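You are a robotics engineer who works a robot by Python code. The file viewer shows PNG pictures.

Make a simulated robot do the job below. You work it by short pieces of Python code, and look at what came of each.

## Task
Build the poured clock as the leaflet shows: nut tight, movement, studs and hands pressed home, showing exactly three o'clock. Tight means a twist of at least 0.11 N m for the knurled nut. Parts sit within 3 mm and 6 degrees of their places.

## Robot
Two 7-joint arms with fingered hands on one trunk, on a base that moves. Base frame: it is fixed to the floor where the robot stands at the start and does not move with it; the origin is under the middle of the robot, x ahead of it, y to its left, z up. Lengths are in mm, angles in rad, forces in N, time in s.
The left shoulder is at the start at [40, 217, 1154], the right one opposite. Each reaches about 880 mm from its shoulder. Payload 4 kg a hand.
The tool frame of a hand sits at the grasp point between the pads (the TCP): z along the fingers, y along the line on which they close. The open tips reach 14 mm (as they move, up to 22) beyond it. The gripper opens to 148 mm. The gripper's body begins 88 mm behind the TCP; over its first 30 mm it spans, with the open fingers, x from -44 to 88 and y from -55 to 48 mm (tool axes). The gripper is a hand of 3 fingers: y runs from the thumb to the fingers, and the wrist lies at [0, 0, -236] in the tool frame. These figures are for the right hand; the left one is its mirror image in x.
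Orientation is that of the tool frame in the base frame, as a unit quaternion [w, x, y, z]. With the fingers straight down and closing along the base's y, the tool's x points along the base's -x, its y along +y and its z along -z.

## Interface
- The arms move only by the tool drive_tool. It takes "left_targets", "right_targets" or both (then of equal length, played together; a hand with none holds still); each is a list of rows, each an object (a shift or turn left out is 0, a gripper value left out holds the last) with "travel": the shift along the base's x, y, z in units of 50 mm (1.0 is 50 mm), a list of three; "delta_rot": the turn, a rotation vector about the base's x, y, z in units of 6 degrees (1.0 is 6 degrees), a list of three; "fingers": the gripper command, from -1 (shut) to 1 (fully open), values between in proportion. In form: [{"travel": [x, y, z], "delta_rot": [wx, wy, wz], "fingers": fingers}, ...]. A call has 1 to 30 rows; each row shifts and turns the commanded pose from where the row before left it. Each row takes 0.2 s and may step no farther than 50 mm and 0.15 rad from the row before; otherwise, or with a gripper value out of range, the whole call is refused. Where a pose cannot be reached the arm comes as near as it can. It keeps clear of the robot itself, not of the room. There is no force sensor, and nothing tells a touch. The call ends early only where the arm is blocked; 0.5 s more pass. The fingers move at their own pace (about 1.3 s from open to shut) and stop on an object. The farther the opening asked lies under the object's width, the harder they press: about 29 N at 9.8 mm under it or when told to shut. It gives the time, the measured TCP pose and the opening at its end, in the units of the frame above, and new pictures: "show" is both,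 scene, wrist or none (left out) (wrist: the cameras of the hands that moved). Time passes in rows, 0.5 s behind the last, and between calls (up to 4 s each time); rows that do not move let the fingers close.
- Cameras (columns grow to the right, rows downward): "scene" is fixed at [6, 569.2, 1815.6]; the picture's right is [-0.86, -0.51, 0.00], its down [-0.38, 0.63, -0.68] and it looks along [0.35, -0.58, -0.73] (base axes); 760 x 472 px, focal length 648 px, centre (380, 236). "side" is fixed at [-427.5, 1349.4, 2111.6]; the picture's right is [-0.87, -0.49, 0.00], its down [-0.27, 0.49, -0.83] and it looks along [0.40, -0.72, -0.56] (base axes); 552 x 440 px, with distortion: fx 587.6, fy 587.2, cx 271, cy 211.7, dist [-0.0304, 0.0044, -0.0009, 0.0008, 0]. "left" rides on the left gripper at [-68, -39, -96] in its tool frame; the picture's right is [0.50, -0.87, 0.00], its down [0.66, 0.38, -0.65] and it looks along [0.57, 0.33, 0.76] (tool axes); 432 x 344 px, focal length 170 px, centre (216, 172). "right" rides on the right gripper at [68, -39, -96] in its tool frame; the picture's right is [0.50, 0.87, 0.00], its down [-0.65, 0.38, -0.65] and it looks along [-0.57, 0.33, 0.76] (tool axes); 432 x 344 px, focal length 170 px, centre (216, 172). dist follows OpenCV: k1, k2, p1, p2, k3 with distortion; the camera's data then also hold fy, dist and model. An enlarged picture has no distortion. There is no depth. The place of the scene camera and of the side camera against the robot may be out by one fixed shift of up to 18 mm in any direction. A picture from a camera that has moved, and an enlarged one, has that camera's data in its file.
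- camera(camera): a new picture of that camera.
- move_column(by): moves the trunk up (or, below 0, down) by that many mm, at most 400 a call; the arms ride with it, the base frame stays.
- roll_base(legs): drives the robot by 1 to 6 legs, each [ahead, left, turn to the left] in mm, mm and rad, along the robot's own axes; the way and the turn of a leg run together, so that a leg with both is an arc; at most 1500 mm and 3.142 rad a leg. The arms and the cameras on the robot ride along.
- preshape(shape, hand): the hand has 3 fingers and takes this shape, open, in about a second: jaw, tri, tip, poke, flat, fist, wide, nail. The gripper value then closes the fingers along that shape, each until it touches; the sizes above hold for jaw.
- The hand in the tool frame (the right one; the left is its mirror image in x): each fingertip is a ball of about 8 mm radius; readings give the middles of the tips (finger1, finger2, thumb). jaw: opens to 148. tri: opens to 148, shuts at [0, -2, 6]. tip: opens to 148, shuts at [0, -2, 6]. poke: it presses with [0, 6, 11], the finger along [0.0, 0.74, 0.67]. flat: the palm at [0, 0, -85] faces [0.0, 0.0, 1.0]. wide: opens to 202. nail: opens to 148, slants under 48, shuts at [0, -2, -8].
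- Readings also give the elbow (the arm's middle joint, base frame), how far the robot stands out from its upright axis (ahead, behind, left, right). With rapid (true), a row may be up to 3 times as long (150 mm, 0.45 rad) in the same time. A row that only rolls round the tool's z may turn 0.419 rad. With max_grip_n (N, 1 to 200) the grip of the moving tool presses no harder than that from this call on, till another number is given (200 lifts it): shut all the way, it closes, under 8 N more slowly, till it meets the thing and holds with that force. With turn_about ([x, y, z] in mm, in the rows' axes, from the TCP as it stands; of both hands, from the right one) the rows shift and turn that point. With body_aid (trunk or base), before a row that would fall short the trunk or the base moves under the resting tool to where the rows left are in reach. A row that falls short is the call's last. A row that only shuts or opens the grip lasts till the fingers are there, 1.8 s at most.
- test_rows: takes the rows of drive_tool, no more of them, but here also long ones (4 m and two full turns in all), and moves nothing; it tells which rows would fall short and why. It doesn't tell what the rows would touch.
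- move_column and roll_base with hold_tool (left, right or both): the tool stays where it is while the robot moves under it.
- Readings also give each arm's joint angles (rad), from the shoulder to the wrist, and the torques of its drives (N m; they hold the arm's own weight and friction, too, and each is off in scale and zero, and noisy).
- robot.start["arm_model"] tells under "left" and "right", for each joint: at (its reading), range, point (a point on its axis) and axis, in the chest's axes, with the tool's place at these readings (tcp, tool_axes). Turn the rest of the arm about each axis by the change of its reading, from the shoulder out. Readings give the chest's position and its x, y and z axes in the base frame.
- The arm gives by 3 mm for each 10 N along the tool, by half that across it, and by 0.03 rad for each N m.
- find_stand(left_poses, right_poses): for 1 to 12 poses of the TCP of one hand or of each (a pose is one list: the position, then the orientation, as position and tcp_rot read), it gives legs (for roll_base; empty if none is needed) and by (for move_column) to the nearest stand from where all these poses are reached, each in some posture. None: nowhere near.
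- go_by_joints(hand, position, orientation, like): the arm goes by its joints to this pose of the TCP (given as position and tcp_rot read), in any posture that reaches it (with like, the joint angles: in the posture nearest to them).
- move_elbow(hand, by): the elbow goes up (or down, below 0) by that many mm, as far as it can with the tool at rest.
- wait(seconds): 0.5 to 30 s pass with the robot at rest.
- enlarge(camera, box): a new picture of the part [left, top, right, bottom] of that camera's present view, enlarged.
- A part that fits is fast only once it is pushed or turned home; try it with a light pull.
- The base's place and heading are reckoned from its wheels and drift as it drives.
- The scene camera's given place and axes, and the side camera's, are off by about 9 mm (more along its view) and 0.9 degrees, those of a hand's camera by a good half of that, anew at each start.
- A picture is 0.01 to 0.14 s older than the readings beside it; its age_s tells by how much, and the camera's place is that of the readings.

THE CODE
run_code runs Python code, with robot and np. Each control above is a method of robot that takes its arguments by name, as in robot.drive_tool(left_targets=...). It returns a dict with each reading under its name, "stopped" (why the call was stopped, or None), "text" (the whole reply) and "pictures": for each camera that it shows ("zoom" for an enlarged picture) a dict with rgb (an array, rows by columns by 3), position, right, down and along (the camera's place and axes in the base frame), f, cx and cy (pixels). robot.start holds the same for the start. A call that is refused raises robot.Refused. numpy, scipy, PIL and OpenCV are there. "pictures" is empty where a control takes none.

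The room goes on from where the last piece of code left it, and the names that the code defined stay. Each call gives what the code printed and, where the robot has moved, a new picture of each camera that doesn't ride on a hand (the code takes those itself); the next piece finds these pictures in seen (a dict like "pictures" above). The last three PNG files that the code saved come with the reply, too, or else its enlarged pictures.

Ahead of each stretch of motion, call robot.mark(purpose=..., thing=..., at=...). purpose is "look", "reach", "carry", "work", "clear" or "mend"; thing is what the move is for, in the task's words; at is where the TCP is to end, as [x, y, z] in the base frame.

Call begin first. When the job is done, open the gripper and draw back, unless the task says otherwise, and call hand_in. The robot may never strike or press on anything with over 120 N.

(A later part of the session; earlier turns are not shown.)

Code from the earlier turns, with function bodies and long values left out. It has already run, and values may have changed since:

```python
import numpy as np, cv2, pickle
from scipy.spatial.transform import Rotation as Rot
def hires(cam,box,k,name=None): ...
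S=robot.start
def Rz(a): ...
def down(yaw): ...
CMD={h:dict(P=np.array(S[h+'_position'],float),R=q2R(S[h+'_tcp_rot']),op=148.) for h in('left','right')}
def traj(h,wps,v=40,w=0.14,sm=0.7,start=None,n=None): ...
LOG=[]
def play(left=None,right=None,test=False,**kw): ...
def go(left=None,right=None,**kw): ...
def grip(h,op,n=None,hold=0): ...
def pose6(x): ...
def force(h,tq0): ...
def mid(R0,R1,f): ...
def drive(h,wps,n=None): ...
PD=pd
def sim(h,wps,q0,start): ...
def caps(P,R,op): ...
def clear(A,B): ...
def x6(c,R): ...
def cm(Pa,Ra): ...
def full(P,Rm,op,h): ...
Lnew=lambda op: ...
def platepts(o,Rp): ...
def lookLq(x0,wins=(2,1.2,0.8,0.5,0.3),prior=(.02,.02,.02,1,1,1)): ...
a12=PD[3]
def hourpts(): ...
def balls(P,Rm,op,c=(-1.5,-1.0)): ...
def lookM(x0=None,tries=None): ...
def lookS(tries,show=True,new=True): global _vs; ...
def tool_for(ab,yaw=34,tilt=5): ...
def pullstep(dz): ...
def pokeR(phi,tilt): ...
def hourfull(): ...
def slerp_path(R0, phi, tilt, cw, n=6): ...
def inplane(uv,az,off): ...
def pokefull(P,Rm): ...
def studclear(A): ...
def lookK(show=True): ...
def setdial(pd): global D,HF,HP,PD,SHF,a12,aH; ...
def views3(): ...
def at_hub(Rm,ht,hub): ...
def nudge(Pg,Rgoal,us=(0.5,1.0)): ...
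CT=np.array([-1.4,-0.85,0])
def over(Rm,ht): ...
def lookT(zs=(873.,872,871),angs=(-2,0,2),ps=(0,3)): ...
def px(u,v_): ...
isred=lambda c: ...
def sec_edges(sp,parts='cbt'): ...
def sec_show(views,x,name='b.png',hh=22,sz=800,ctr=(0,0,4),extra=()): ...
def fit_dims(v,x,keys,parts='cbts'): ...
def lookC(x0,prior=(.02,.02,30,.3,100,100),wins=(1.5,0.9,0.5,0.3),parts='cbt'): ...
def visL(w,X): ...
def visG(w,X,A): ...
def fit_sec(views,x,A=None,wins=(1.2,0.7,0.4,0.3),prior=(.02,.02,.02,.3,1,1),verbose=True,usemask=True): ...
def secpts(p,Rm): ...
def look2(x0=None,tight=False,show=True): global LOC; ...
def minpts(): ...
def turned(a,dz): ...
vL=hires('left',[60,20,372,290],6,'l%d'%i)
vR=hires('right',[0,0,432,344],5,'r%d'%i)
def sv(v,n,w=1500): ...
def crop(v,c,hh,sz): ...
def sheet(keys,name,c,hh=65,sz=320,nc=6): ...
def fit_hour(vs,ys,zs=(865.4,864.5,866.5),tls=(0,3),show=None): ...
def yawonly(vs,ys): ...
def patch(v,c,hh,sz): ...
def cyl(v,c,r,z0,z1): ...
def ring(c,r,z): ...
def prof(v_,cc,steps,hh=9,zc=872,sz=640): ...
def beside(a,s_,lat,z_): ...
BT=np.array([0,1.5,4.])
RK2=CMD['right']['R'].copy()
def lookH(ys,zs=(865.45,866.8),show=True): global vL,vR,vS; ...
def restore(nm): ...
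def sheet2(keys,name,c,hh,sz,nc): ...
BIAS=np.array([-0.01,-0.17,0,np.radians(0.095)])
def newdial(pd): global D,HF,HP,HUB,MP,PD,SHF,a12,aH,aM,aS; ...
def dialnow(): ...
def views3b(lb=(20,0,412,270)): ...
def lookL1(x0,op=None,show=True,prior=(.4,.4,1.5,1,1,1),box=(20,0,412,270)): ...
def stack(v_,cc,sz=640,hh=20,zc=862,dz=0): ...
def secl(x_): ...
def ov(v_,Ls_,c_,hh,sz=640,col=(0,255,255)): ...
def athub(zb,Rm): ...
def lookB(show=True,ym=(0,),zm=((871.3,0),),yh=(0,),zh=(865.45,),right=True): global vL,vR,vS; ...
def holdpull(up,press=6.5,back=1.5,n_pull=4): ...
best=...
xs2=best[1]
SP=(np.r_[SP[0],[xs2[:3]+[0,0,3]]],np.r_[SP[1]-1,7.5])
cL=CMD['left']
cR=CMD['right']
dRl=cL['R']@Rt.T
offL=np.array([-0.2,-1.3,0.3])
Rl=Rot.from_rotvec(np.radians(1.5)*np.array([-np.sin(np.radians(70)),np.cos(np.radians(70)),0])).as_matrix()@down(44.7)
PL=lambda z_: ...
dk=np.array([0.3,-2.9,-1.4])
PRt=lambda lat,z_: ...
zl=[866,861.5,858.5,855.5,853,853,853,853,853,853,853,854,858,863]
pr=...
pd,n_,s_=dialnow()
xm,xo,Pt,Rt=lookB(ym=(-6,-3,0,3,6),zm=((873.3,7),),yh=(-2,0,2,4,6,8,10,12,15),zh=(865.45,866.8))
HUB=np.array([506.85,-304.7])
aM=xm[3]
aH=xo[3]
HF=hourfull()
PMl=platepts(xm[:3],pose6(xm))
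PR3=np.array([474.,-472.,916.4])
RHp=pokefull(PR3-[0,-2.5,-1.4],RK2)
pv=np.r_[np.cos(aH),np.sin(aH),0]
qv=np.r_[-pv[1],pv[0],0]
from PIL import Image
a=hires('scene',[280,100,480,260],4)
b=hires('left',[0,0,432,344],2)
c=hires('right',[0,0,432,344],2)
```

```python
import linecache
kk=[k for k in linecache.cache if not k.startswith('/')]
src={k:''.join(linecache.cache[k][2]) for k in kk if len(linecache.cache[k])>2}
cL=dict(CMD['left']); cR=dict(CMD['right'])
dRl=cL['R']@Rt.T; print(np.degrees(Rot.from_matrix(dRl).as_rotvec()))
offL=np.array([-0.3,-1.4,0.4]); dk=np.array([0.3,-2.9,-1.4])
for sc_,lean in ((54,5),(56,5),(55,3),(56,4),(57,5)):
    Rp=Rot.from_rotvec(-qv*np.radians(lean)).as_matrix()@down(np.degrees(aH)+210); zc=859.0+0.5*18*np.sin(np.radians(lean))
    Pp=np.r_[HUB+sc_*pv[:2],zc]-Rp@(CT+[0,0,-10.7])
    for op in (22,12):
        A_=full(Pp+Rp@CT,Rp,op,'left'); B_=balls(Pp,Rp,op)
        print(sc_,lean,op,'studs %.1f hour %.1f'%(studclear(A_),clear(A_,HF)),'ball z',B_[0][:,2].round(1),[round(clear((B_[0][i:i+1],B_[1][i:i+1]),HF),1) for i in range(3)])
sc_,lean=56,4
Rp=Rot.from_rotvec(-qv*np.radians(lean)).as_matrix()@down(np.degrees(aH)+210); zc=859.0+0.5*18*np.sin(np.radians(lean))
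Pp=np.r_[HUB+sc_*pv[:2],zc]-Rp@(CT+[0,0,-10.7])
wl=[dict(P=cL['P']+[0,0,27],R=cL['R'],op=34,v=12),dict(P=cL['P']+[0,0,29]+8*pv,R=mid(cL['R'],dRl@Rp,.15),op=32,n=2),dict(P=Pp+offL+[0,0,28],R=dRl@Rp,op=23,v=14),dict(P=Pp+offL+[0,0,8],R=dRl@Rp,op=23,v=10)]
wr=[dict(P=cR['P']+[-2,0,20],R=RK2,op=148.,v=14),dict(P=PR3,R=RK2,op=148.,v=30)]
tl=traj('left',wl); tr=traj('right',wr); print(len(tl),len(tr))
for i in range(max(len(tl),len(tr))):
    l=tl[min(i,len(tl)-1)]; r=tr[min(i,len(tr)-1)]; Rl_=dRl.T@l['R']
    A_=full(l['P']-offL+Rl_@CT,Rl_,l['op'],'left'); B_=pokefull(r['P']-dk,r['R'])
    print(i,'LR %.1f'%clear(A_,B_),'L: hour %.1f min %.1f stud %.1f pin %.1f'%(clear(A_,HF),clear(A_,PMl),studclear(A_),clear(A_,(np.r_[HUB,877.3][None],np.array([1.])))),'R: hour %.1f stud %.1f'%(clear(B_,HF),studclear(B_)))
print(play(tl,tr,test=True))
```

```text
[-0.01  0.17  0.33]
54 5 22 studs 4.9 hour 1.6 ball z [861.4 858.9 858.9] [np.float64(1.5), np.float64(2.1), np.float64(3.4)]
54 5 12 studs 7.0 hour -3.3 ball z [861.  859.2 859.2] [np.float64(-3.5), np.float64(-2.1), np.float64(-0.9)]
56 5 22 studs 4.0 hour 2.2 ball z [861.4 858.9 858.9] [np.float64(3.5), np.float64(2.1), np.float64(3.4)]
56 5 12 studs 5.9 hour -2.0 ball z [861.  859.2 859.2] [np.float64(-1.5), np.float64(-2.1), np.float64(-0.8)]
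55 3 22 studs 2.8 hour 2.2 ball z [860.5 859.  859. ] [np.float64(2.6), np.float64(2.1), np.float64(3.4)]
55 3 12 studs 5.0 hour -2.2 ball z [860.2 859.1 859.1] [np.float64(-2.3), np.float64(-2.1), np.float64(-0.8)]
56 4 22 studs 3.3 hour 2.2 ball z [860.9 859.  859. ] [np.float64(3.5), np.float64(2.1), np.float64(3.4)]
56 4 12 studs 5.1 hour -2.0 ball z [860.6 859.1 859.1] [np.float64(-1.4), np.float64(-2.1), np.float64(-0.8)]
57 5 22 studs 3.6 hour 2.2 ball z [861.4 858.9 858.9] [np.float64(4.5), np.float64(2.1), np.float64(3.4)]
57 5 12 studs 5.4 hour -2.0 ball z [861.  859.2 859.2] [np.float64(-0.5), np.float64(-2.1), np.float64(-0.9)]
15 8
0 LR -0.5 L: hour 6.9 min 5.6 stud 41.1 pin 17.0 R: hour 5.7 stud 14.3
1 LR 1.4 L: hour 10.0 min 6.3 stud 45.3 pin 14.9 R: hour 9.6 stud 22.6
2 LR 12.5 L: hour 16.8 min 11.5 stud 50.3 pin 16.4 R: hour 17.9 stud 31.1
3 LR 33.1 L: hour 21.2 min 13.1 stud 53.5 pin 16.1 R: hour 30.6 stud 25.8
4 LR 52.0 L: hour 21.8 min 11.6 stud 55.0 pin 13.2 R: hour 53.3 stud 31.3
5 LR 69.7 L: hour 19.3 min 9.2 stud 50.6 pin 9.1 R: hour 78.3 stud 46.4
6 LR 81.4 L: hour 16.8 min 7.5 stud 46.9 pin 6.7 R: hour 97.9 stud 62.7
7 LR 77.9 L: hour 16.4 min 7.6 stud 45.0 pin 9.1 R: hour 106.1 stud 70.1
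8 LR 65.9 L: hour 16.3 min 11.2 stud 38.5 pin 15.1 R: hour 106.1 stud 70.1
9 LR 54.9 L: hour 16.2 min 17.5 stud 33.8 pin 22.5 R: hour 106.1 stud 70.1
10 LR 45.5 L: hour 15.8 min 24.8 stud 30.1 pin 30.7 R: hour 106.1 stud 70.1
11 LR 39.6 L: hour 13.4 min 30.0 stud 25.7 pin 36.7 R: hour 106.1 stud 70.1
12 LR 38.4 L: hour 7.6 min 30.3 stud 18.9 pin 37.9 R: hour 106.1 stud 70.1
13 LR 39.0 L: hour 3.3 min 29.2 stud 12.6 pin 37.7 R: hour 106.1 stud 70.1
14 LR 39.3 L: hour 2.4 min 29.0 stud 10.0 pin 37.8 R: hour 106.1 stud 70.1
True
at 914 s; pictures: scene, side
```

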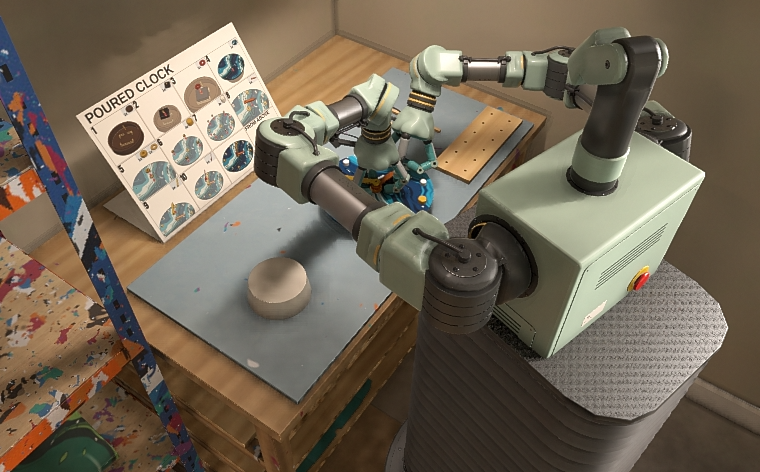

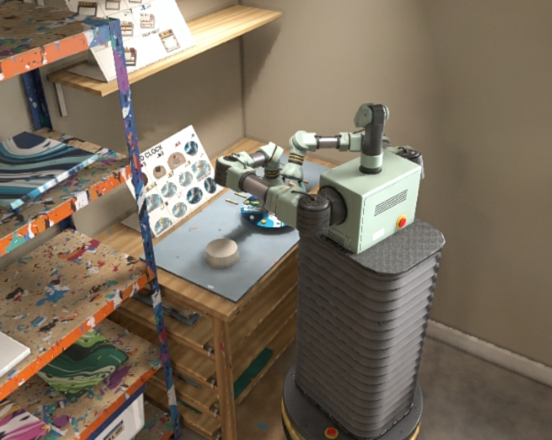

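```python
SHF=HUB.copy(); HP=hourpts(); HF=hourfull()
sc_,lean=56,4.5
Rp=Rot.from_rotvec(-qv*np.radians(lean)).as_matrix()@down(np.degrees(aH)+210); zc=859.0+0.5*18*np.sin(np.radians(lean))
Pp=np.r_[HUB+sc_*pv[:2],zc]-Rp@(CT+[0,0,-10.7])
wl=[dict(P=cL['P']+[0,0,27],R=cL['R'],op=34,v=12),dict(P=cL['P']+[0,0,29]+8*pv,R=mid(cL['R'],dRl@Rp,.15),op=32,n=2),dict(P=Pp+offL+[0,0,28],R=dRl@Rp,op=23,v=14),dict(P=Pp+offL+[0,0,13],R=dRl@Rp,op=23,v=10)]
wr=[dict(P=cR['P']+[-3,-5,18],R=RK2,op=148.,v=12),dict(P=PR3,R=RK2,op=148.,v=30)]
tl=[dict(cL)]+traj('left',wl); tr=traj('right',wr)
robot.mark(purpose='mend',thing='hour hand',at=Pp.tolist())
go(left=tl,right=tr)
print(S['t'],S['left_opening'],S['stopped'])
pd,n_,s_=dialnow()
xm,xo,Pt,Rt=lookB(ym=(-3,0,3),zm=((873.3,7),),yh=(-2,0,2),zh=(865.45,))
g_=Pt+Rt@(CT+[0,0,-10.7]); print('s,lat',(g_[:2]-HUB)@pv[:2],(g_[:2]-HUB)@qv[:2],'dR',np.degrees(Rot.from_matrix(Rt@Rp.T).as_rotvec()))
sv(vL,'b.png',1100); sv(vR,'c.png',1000)
```

```text
917.5 22.4 None
scene: moved [0.08 0.  ] 0.11 deg [12]
l381 n 12 med 0.09 max 0.44 e [ 0.74 -1.41 -0.06  0.28 -0.48 -2.08]
r381 n 8 med 0.09 max 0.74 e [-0.33  0.45  0.61  2.69  0.71 -4.47]
minute pos [ 507.14 -304.92  873.53] yaw 11.2 tilt deg [-1.22  7.73] n [95, 49, 56] med 0.052 | from 12 -0.7 -hub [ 0.29 -0.22]
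hour pos [ 507.17 -304.43  866.55] yaw -104.7 tilt deg [1.35 1.44] n [51, 34, 31] med 0.031 | from 12 115.2
grip centre - hub [-13.35 -54.92] z 872.63 yaw 105.5 cmd-true [-0.99 -0.73  0.49] op 22.4
s,lat 56.51167270221803 0.8350935526614442 dR [ 0.21 -0.05  0.01]
at 917 s; pictures: scene, side, a.png, b.png, c.png
```

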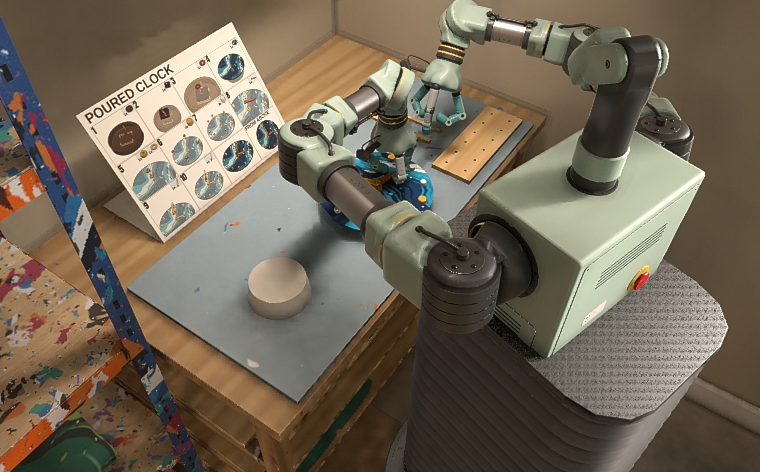

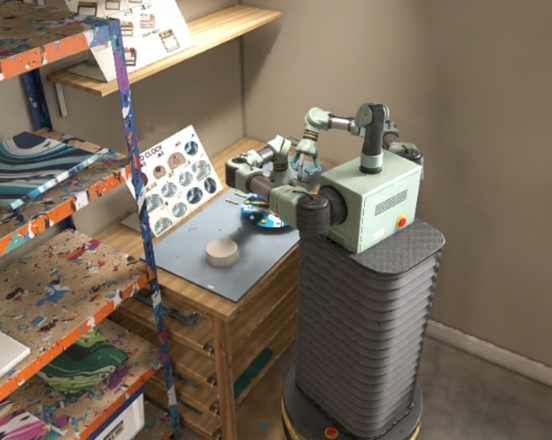

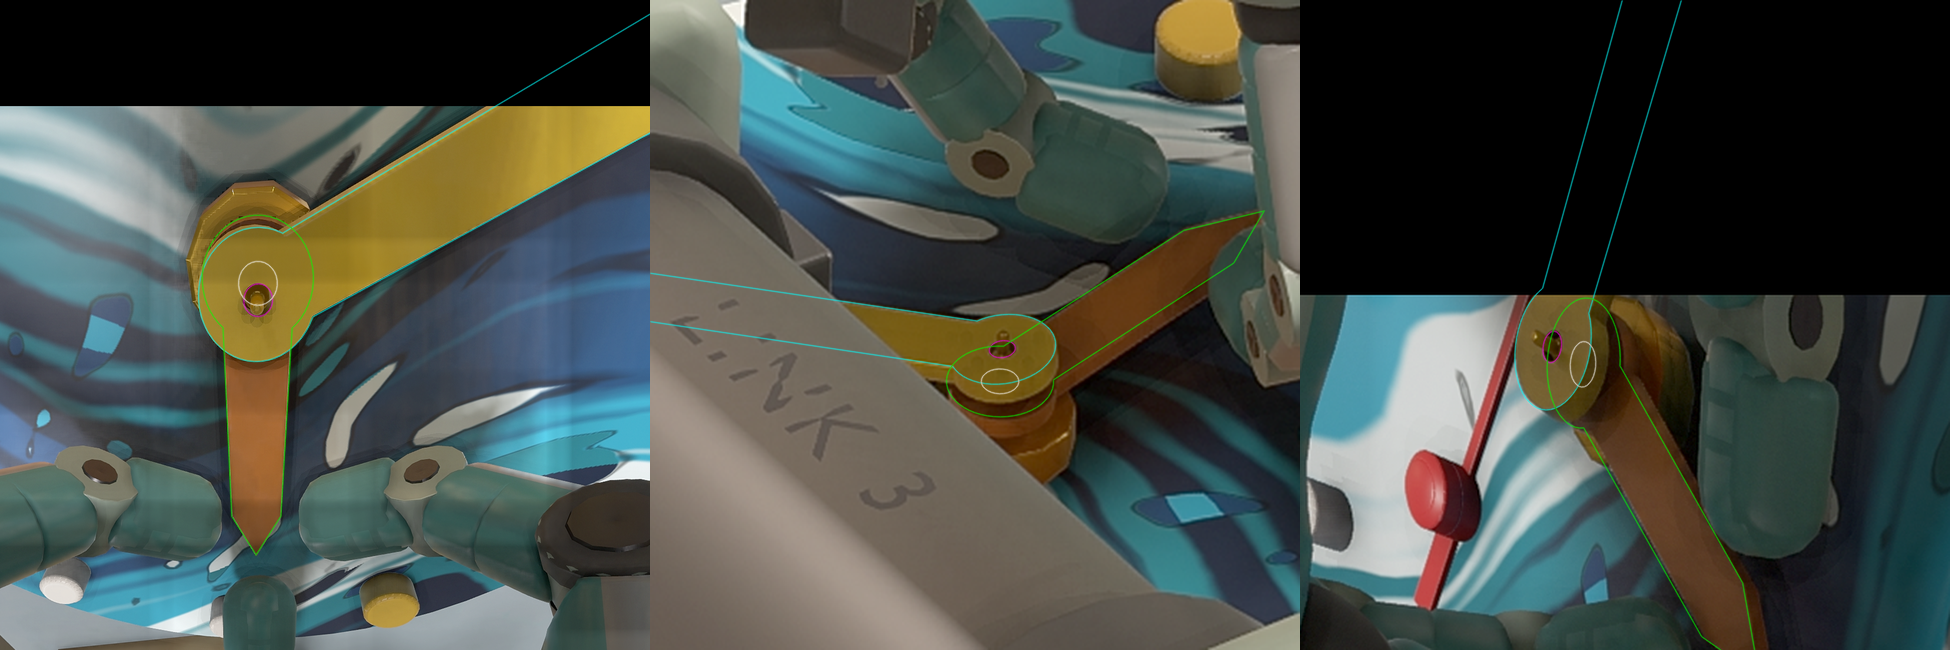

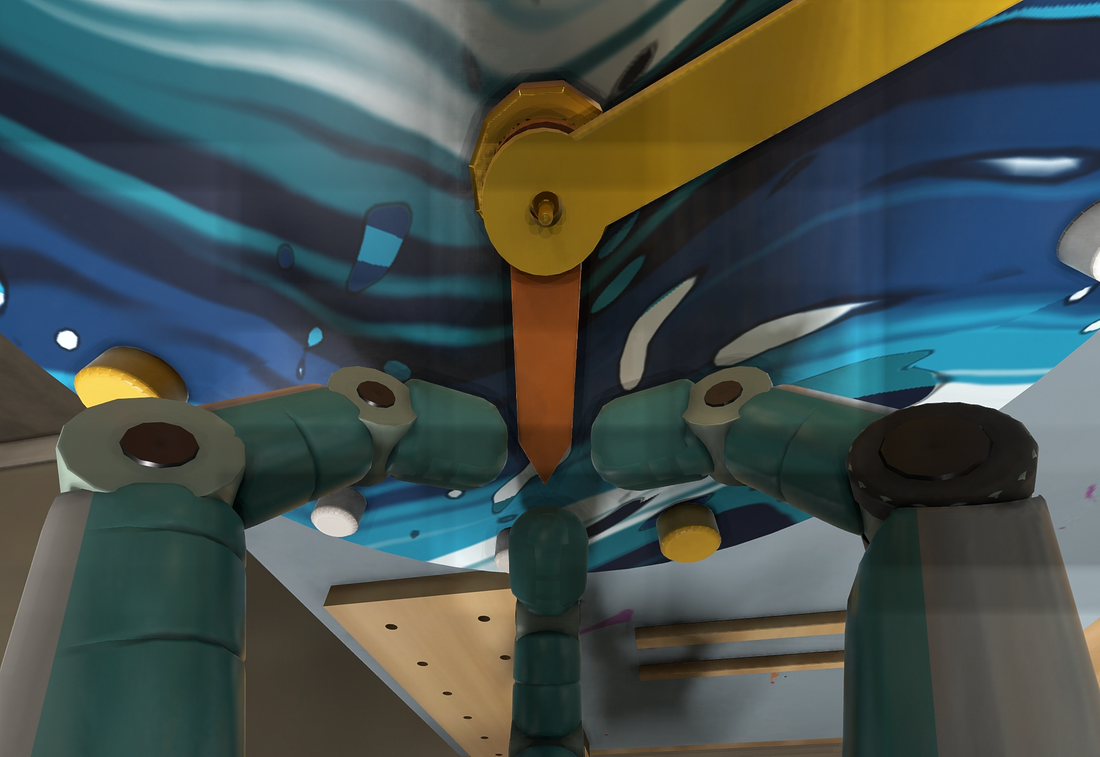

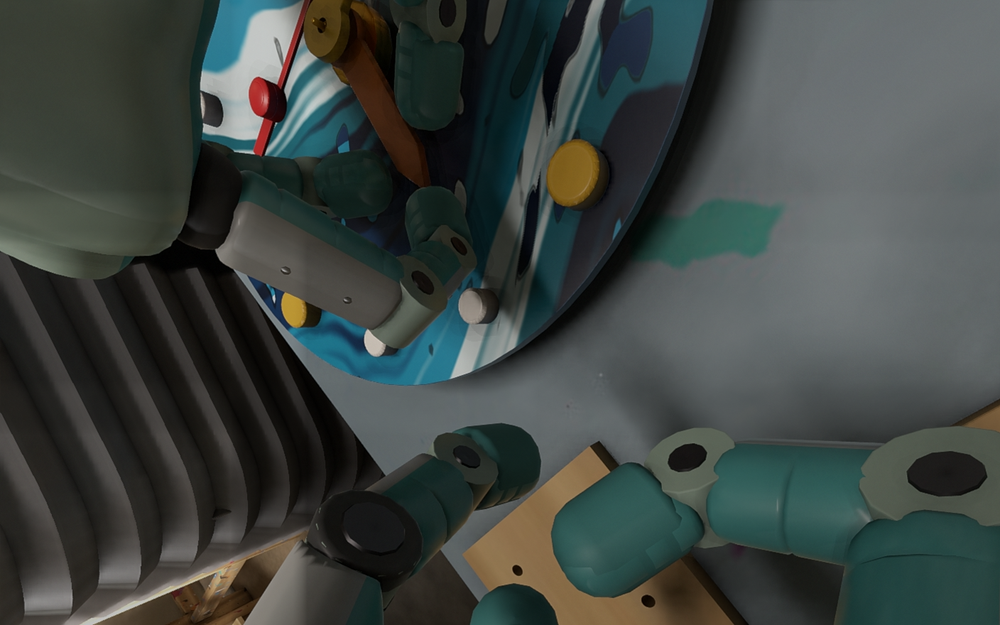

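```python
aH=xo[3]; pv=np.r_[np.cos(aH),np.sin(aH),0]; qv=np.r_[-pv[1],pv[0],0]
c=dict(CMD['left']); g_=Pt+Rt@(CT+[0,0,-10.7]); tgt=np.r_[HUB+56*pv[:2],zc+0.1]; dP=tgt-g_; print(dP)
robot.mark(purpose='mend',thing='hour hand',at=(Pt+dP).tolist())
drive('left',[dict(P=c['P']+dP*[1,1,.3],R=c['R'],op=23),dict(P=c['P']+dP*[1,1,.7],R=c['R'],op=23),dict(P=c['P']+dP,R=c['R'],op=23),dict(P=c['P']+dP,R=c['R'],op=23),dict(P=c['P']+dP,R=c['R'],op=11)],n=25)
print(S['t'],S['left_opening'],S['stopped'])
def lk(yh=(-2,0,2),zh=(865.45,866.8),ym=(-3,0,3),zm=((873.3,7),)):
    global xm,xo,Pt,Rt,pd
    pd,n_,s_=dialnow()
    if n_>=6 and (np.linalg.norm(pd[:2]-BIAS[:2]-PD[:2])>0.4 or abs(pd[3]-BIAS[3]-PD[3])>0.005): newdial(pd)
    xm,xo,Pt,Rt=lookB(ym=ym,zm=zm,yh=yh,zh=zh)
    g_=Pt+Rt@(CT+[0,0,-10.7]); print('s,lat',(g_[:2]-HUB)@pv[:2],(g_[:2]-HUB)@qv[:2],'t',S['t'])
    sv(vL,'b.png',1100); sv(vR,'c.png',1000)
lk()
```

```text
[ -0.88   0.76 -12.82]
919.1 12.2 None
scene: moved [0.09 0.  ] 0.12 deg [10]
l383 n 9 med 0.13 max 0.83 e [ 0.66 -1.89 -0.83 -0.92 -3.91 -3.51]
r383 n 8 med 0.09 max 0.69 e [ 0.13  0.79  0.03  2.52  3.39 -2.89]
minute pos [ 506.99 -304.89  873.16] yaw 11.1 tilt deg [-1.49  7.84] n [95, 34, 64] med 0.060 | from 12 -0.6 -hub [ 0.14 -0.19]
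hour pos [ 506.71 -305.05  865.72] yaw -104.1 tilt deg [-0.72 -0.96] n [44, 42, 41] med 0.063 | from 12 114.6
grip centre - hub [-15.16 -54.63] z 857.69 yaw 105.4 cmd-true [-0.08 -0.25  2.6 ] op 12.2
s,lat 56.6920380815779 -0.770702249658036 t 919.1
at 919 s; pictures: scene, side, a.png, b.png, c.png
```

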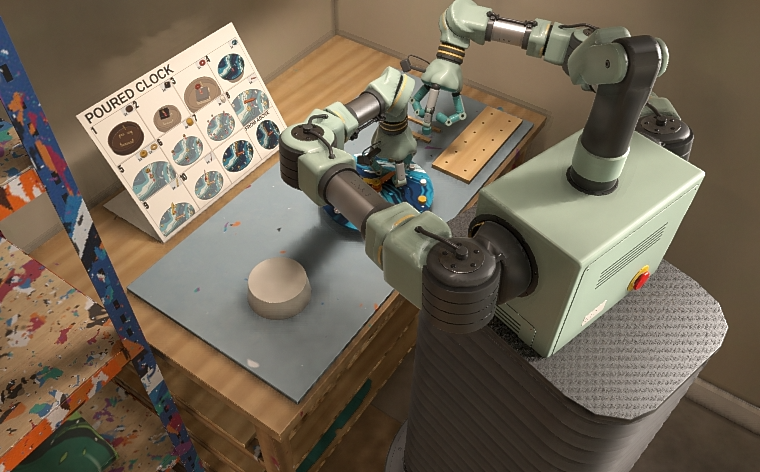

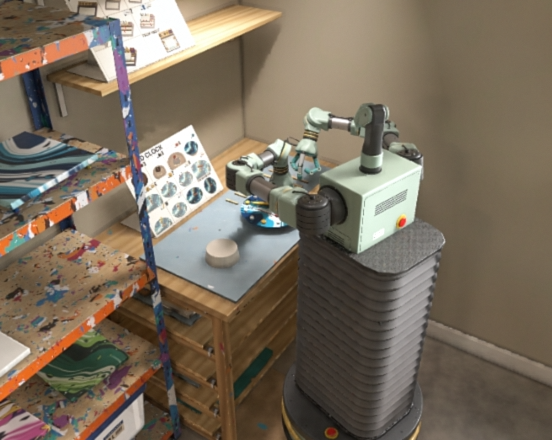

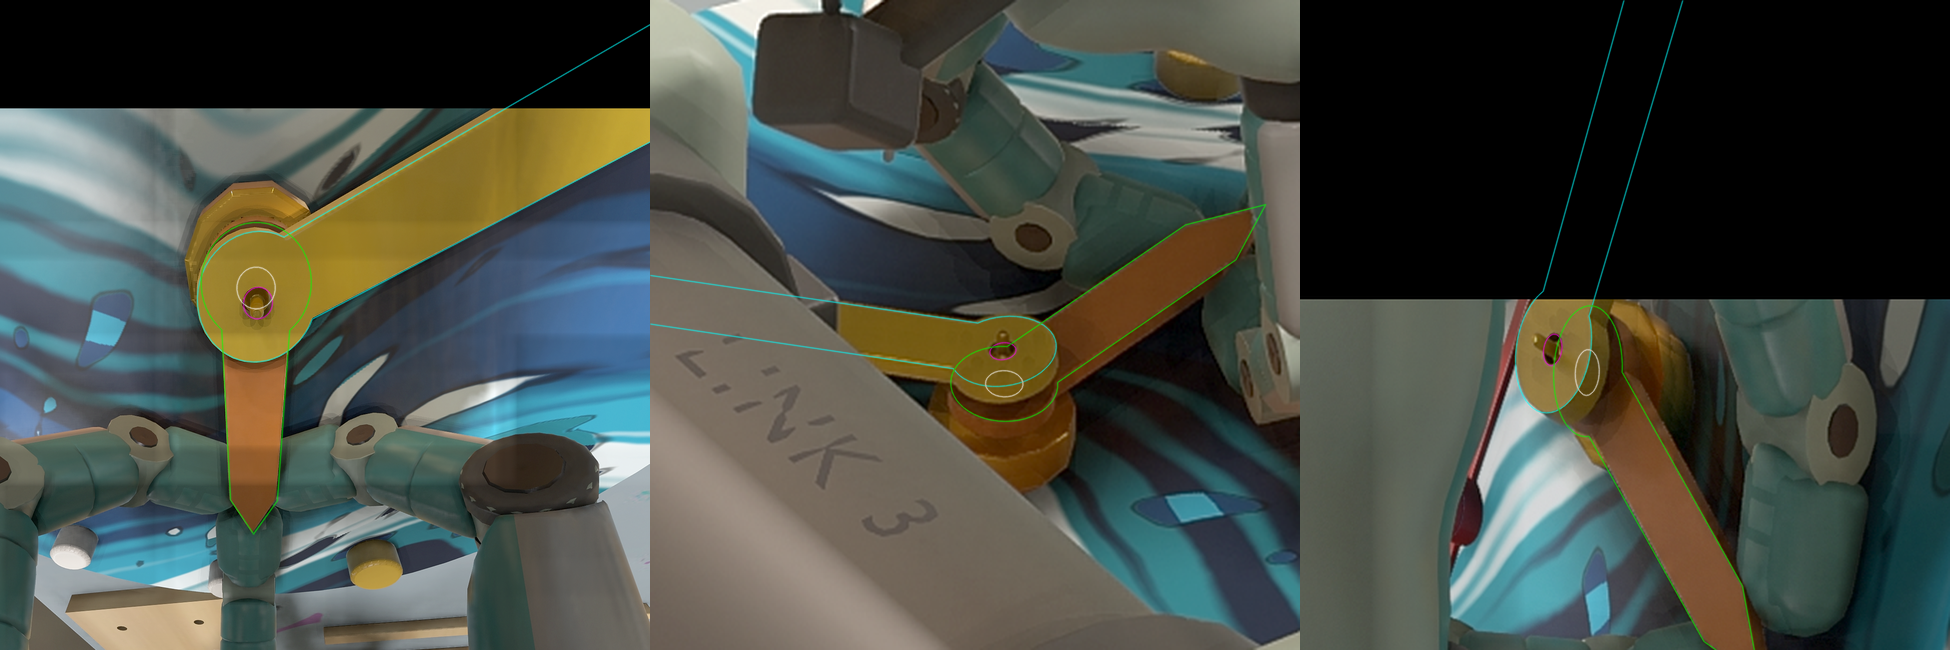

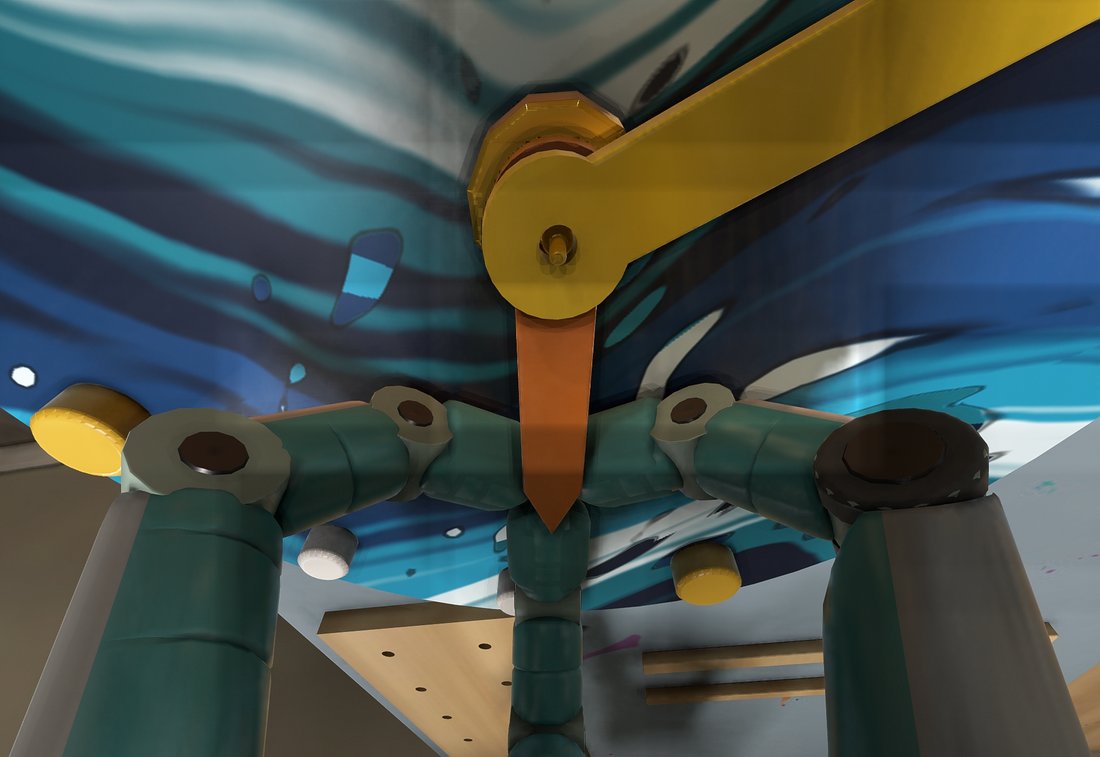

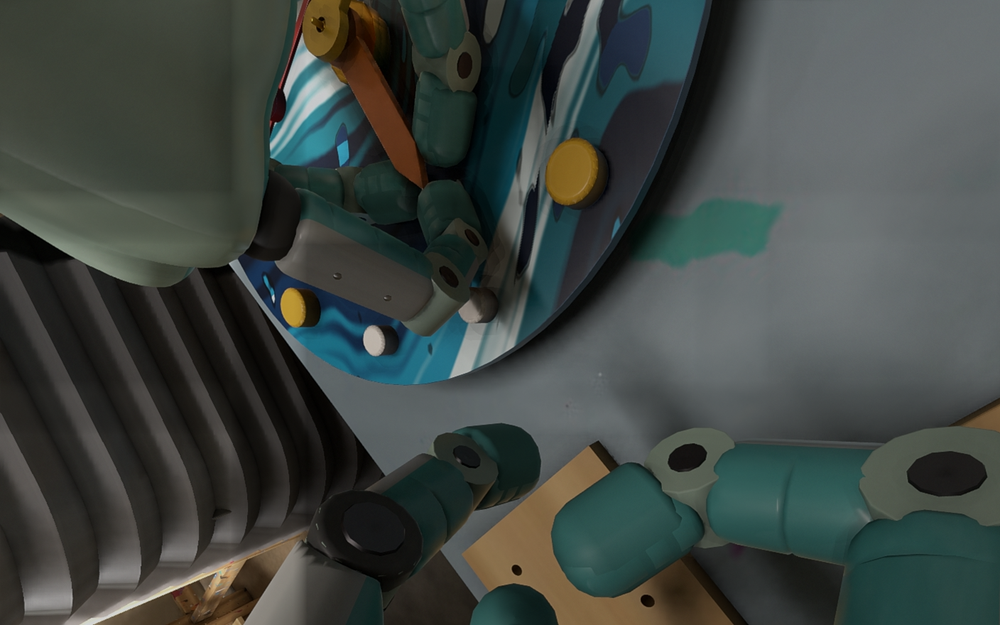

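```python
robot.mark(purpose='mend',thing='hour hand',at=Pt.tolist())
grip('left',3,n=25,hold=2)
print(S['t'],S['left_opening'],S['stopped'])
lk(zh=(865.45,866.8,868))
```

```text
921.2 0.0 None
scene: moved [1.95 0.77] 1.49 deg [11]
dial [ 508.58 -303.54] 11.99 hub [ 508.81 -303.93]
l385 n 12 med 0.09 max 0.75 e [ 0.45  1.    0.68 -0.9  -0.39 -0.97]
r385 n 8 med 0.15 max 1.09 e [ 0.45  0.72  1.03  0.75  0.74 -0.55]
minute pos [ 509.   -304.11  873.45] yaw 12.6 tilt deg [-1.03  7.33] n [89, 42, 62] med 0.056 | from 12 -0.6 -hub [ 0.2  -0.18]
hour pos [ 508.82 -303.89  865.72] yaw -103.2 tilt deg [-0.4  -1.54] n [45, 41, 37] med 0.025 | from 12 115.2
grip centre - hub [-16.17 -55.24] z 858.89 yaw 105.6 cmd-true [-1.01 -0.41  1.4 ] op 0.0
s,lat 57.53253681789419 -1.6031839256736888 t 921.2
at 921 s; pictures: scene, side, a.png, b.png, c.png
```

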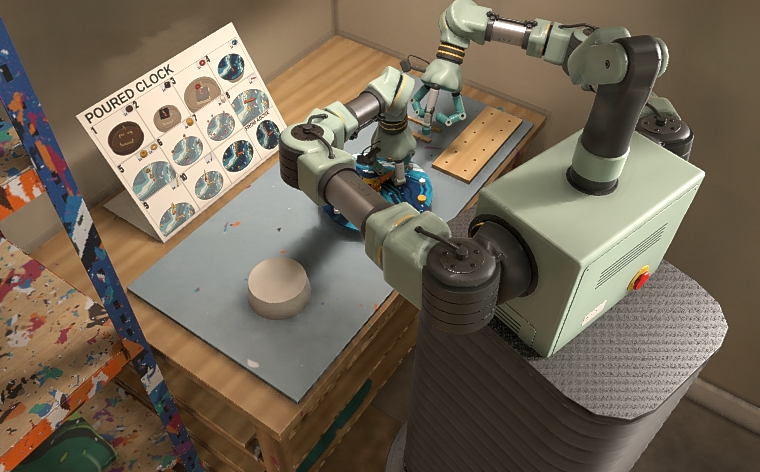

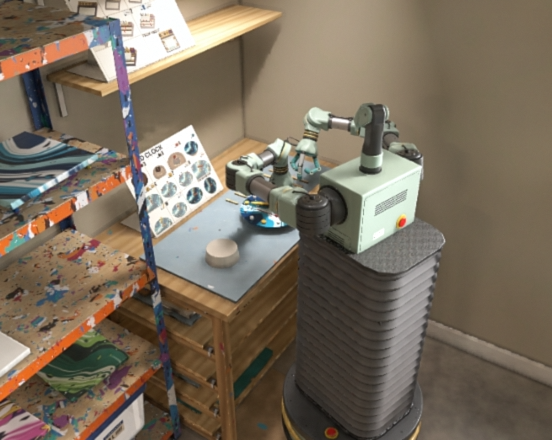

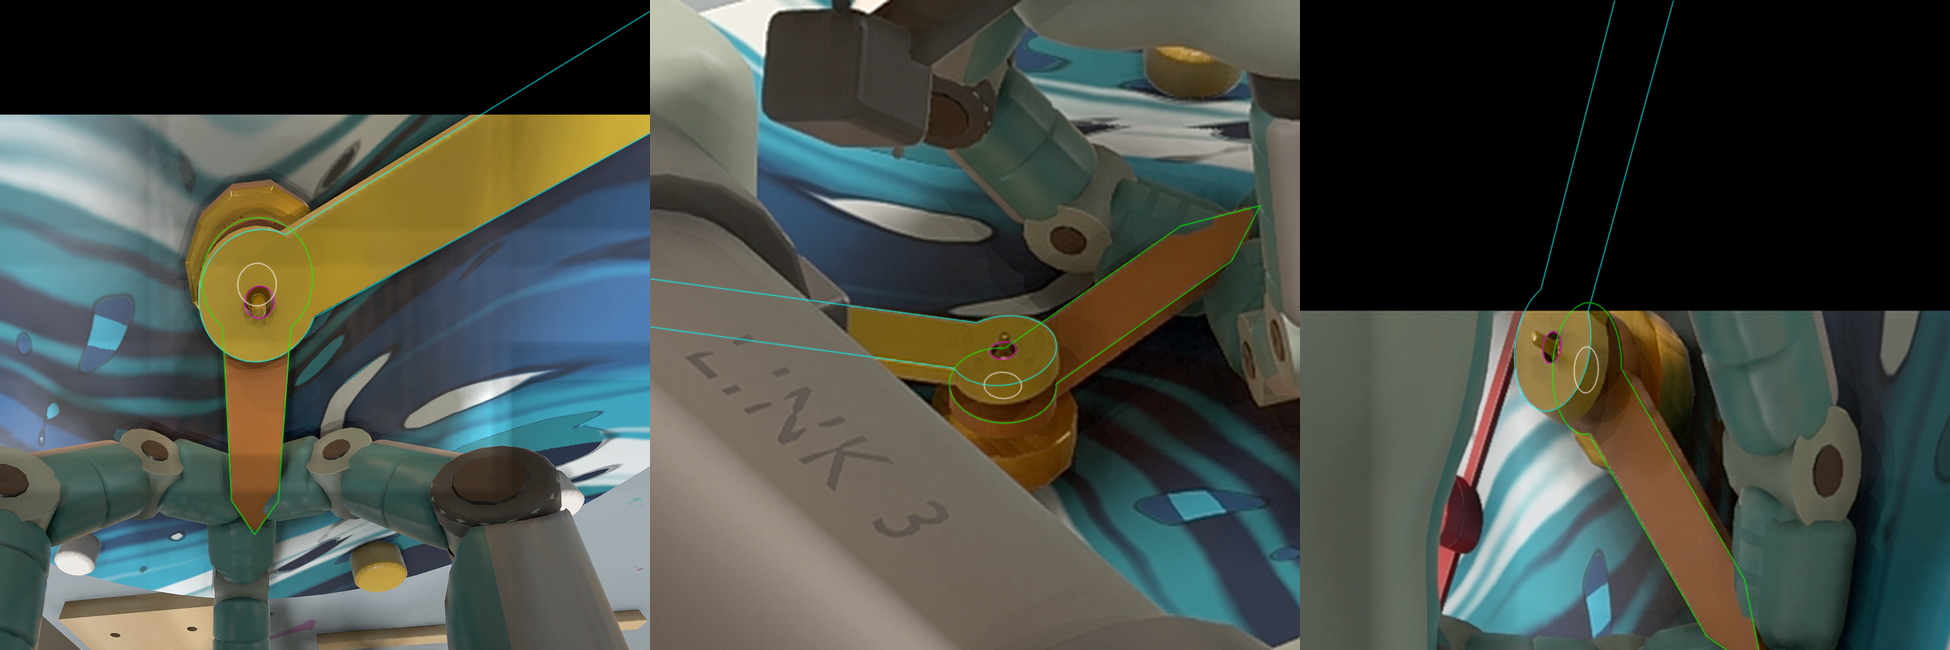

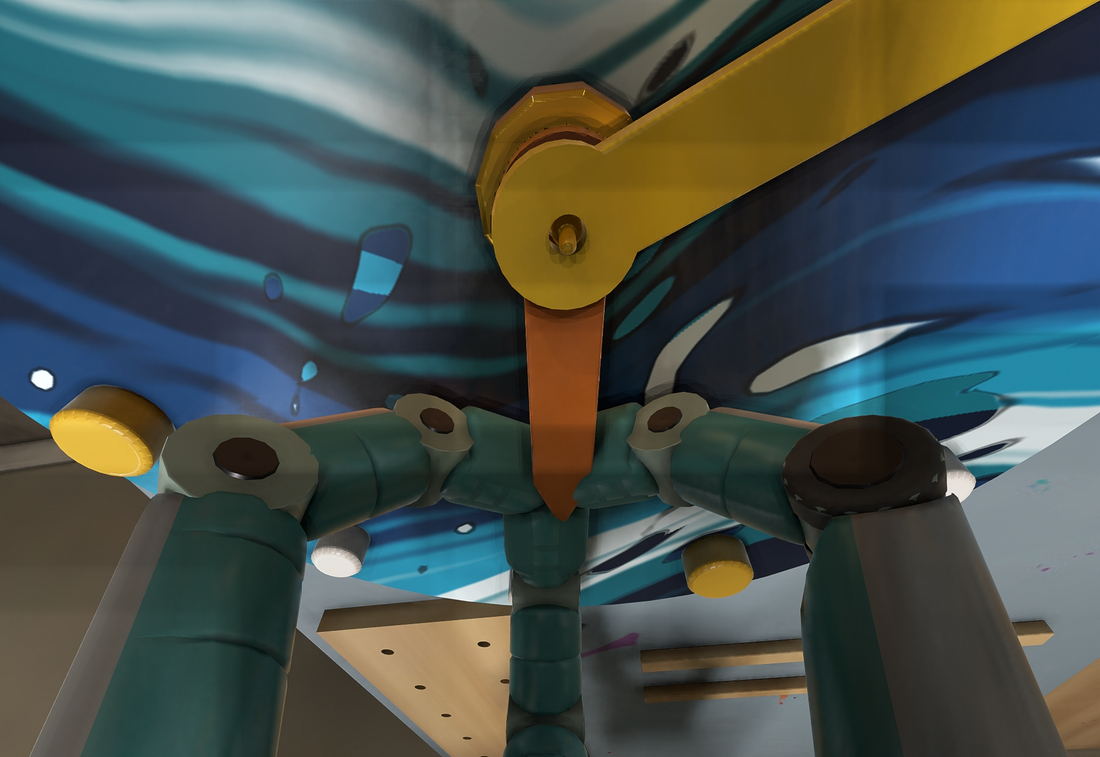

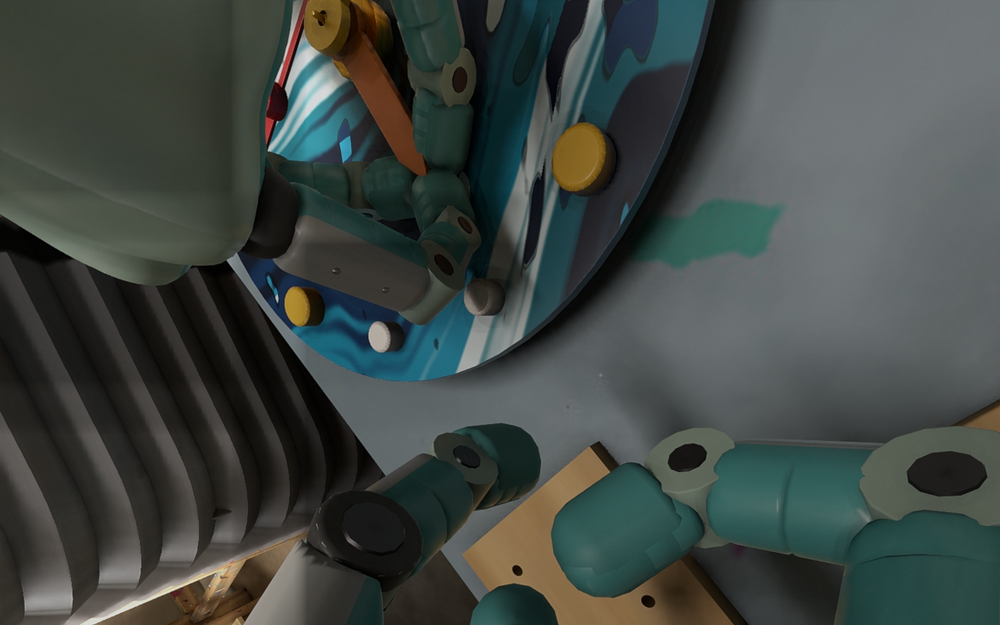

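```python
kk=[k for k in linecache.cache if not k.startswith('/')]
src={k:''.join(linecache.cache[k][2]) for k in kk if len(linecache.cache[k])>2}
for k in kk:
    if k.startswith('code') and 470<int(k[4:])<497 and 'robot.mark' in src[k]:
        t=src[k]; i=t.index('robot.mark'); print('##',k,t[i:i+520].replace('\n',' | '))
print(S['left_joint torques'])
```

```text
## code473 robot.mark(purpose='mend',thing='hour hand',at=(c['P']+qv*6).tolist()) | drive('right',[dict(P=c['P']+qv*d_,R=c['R'],op=148.) for d_ in (2,3.6,5,6)]) | print(force('right',tqR)) | xo,b,pd=lookH((-98.9,-97,-95.5,-94),zs=(865.45,866.8)) | sheet2(['sc%d'%i0,'sc%d'%IDX[0],'l%d'%i0,'l%d'%IDX[0]],'b.png',np.r_[HUB+[0,-15],866],50,640,2)
## code477 robot.mark(purpose='mend',thing='second hand',at=tL[-1]['P'].tolist()) | go(left=tL,right=tR) | print('right F',force('right',tqR),S['right_fingertips'],S['left_opening']) | def dialnow(): |     s_=hires('scene',[320,130,450,250],6,'sv%d'%nxt()); pd=PD.copy() |     for _ in range(2): pd,res,n=fit_dial2([s_],pd,z=850.47,skip=DONE) |     print('scene: moved',pd[:2]-BIAS[:2]-PD[:2],'%.2f deg'%np.degrees(pd[3]-BIAS[3]-PD[3]),n); return pd,n[0],s_ | pd,n_,s_=dialnow(); sv(s_,'c.png')
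## code479 robot.mark(purpose='clear',thing='dial',at=(c['P']+[0,-3,24]).tolist()) | drive('right',[dict(P=c['P']+d_,R=c['R'],op=148.) for d_ in (np.array([0,0.7,4.]),np.array([0,1.2,9.]),np.array([0,0,17.]),np.array([0,-3,24.]))]) | p1=robot.camera(camera='left'); print(p1['text'][:120]); p2=robot.camera(camera='left'); print(p2['text'][:120]) | p3=robot.enlarge(camera='scene',box=[300,120,470,260]) | a_,b_=p1['pictures']['left']['rgb'],p2['pictures']['left']['rgb'] | Image.fromarray(cv2.resize(np.hstack([a_,(128+(a_.astype(float)-b_)
## code483 robot.mark(purpose='mend',thing='second hand',at=PS.tolist()) | if min(clear(balls(p['P']-dL0,p['R'],26),CAP) for p in tL)>1.5: go(left=tL) | def lookL1(x0,op=None,show=True,prior=(.4,.4,1.5,1,1,1),box=(20,0,412,270)): |     i=nxt(); v=hires('left',list(box),5,'l%d'%i); loc_dial('l%d'%i,PD,skip=DONE); Pt,Rt=true_tcp(v); best=None |     for y0 in (-1.5,0,1.5): |         xs,Rs_,n_,m_=fit_sec([v],x0+[0,0,0,np.radians(y0),0,0],A=caps(Pt+Rt@CT,Rt,S['left_opening']),wins=(1.5,1.0,0.6,0.4,0.3),prior=prior,usemask=S['left_opening']<
## code487 robot.mark(purpose='mend',thing='second hand',at=(c['P']+e).tolist()) | drive('left',[dict(P=c['P']+[e[0],e[1],e[2]*u],R=c['R'],op=o) for u,o in ((0.35,25.5),(0.75,25),(1.0,24))],n=4) | grip('left',0,n=4,hold=1); print(S['left_opening'],S['left_fingertips']) | c=CMD['left'] | drive('left',[dict(P=c['P']+[0,0,z_],R=c['R'],op=0) for z_ in (1.5,4.0,7.5,11)]) | x0=xx.copy(); x0[2]+=12.5 | v,x,R,Pt,Rt=lookL1(x0,prior=(.5,.5,.05,1,1,1)); print(Rot.from_matrix(Rt.T@R@down(0)).as_euler('xyz',degrees=True))
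## code489 robot.mark(purpose='mend',thing='second hand',at=(Pp+dL0).tolist()) | go(left=tL); grip('left',24,n=4); print(S['left_opening']) | YH=np.degrees((aH+2*np.pi+aM+2*np.pi)/2)-270; RHb=down(YH); print(YH) | def athub(zb,Rm): return np.r_[HUB,zb]-Rm@(CT+[0,0,-10.7]) | c=CMD['left']; dL1=np.array([0.3,-1.2,0.3]) | w=[dict(P=c['P']+[0,0,14],R=c['R'],op=24,v=8),dict(P=c['P']+[3,-3,31],R=mid(c['R'],dRl@RHb,0.2),v=13),dict(P=athub(893,RHb)+dL1+[-6,5,0],R=mid(c['R'],dRl@RHb,0.9),v=14),dict(P=athub(882,RHb)+dL1,R=dRl@RHb,v=9),dict(P=ath
## code490 robot.mark(purpose='mend',thing='clock',at=(P1+dxy).tolist()) | drive('left',[dict(P=c['P']+(P1-c['P'])*u,R=c['R'],op=o) for u,o in ((0.5,23.5),(1,23),(1,17),(1,17))],n=10) | print(S['left_opening']) | us=np.linspace(0,1,13)[1:]; us=us*us*(3-2*us) | drive('left',[dict(P=P1+dxy*u,R=c['R'],op=17) for u in us]+[dict(P=P1+dxy*0.985,R=c['R'],op=17)]) | print(S['left_opening'],S['left_fingertips'],S['t']) | PDs=PD.copy(); pd=PD.copy(); pd[:2]+=dxy[:2]*0.96; s_=hires('scene',[320,130,450,250],6,'sv%d'%nxt()) | for _ in range(2): pd,res
## code492 robot.mark(purpose='mend',thing='minute hand',at=P1.tolist()) | drive('left',[dict(P=np.r_[(c['P']+(P1-c['P'])*0.7)[:2],c['P'][2]],R=mid(c['R'],Rn,0.6),op=21),dict(P=P1,R=Rn,op=21)],n=12) | v=hires('left',[60,0,372,250],5,'l%d'%nxt()); loc_dial('l%d'%IDX[0],PD,skip=DONE); Pt,Rt=true_tcp(v); g_=Pt+Rt@(CT+[0,0,-10.7]); print('centre',g_[:2]-HUB,g_[2]) | e=np.r_[HUB-g_[:2],867.0-g_[2]] | if np.abs(e).max()>0.45: drive('left',[dict(P=CMD['left']['P']+e,R=Rn,op=21)]) | tq0=np.array(S['left_joint torques']) | grip('left',0,n=12,hold
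## code493 robot.mark(purpose='mend',thing='hour hand',at=pl[-1].tolist()) |     go(left=[dict(P=p_,R=cL['R'],op=0) for p_ in pl],right=[dict(P=p_,R=RK2,op=148.) for p_ in pr]) |     print('t',S['t'],'op',S['left_opening'],S['left_fingertips'],force('left',tq0)) | holdpull(5.0) | p1=robot.enlarge(camera='scene',box=[335,140,435,215]); Image.fromarray(p1['pictures']['zoom']['rgb']).save('c.png')
[20.35, -0.51, 10.27, 0.66, -0.09, -0.07, -0.25]
at 921 s; pictures: none, as the robot has not moved
```

```python
aH=xo[3]; aM=xm[3]; pv=np.r_[np.cos(aH),np.sin(aH),0]; qv=np.r_[-pv[1],pv[0],0]
print(S['left_fingertips'])
for t_ in S['left_fingertips']:
    w_=Pt+Rt@np.array(t_); d_=w_-np.r_[HUB,0]; print('s %.1f lat %.1f z %.1f'%(d_@pv,d_@qv,w_[2]))
for r_ in LOG[-6:]:
    if 'left_fingertips' in r_: print(r_['t'],r_['left_opening'],r_['left_fingertips'],r_['left_joint torques'],r_['left_position'])
tq=np.array([r_['left_joint torques'] for r_ in LOG if 'left_fingertips' in r_ and abs(r_['t']-917.5)<0.05][-1]); print(force('left',tq))
sheet2(['sc381','sc383','sc385','r381','r383','r385'],'a.png',np.r_[HUB+35*pv[:2],862],45,640,3)
```

```text
[[-5.9, 4.0, -8.8], [6.2, 3.7, -8.1], [1.2, -8.6, -8.0]]
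s 56.0 lat -9.5 z 856.9
s 66.5 lat -3.4 z 857.0
s 56.2 lat 4.9 z 856.1
887.0 26.0 [[-17.5, 9.2, -8.3], [18.8, 10.6, -7.8], [-0.3, -20.7, -8.2]] [19.01, 0.31, 9.16, -0.17, -0.21, -0.09, -0.18] [539.5, -279.3, 876.3]
893.4 11.1 [[-10.9, 6.5, -9.9], [9.8, 6.9, -10.2], [0.5, -12.4, -9.3]] [18.4, 0.46, 9.6, 0.81, 0.12, 0.17, -0.28] [494.1, -241.9, 850.2]
897.5 23.8 [[-16.0, 9.7, -8.2], [16.9, 10.5, -8.5], [0.0, -20.7, -8.3]] [18.44, 0.21, 9.24, 0.39, 0.02, 0.12, -0.22] [539.2, -279.4, 861.7]
908.0 4.6 [[-9.0, 7.8, -7.9], [7.1, 2.8, -10.4], [0.3, -10.4, -7.8]] [18.06, 0.8, 8.46, 0.13, -0.82, -0.11, -0.25] [504.5, -308.7, 861.2]
913.9 34.2 [[-21.7, 12.8, -7.7], [21.4, 12.8, -7.9], [0.6, -25.7, -8.7]] [18.96, 0.23, 9.21, 0.94, -0.03, 0.05, -0.21] [505.2, -305.2, 852.7]
917.5 22.4 [[-17.6, 9.7, -8.3], [16.9, 10.5, -8.0], [-0.2, -19.9, -8.1]] [18.09, -0.28, 9.16, 0.27, -0.08, -0.14, -0.26] [494.0, -360.9, 862.4]
[ 0.6  -0.83 -5.02]
at 921 s; pictures: a.png
```

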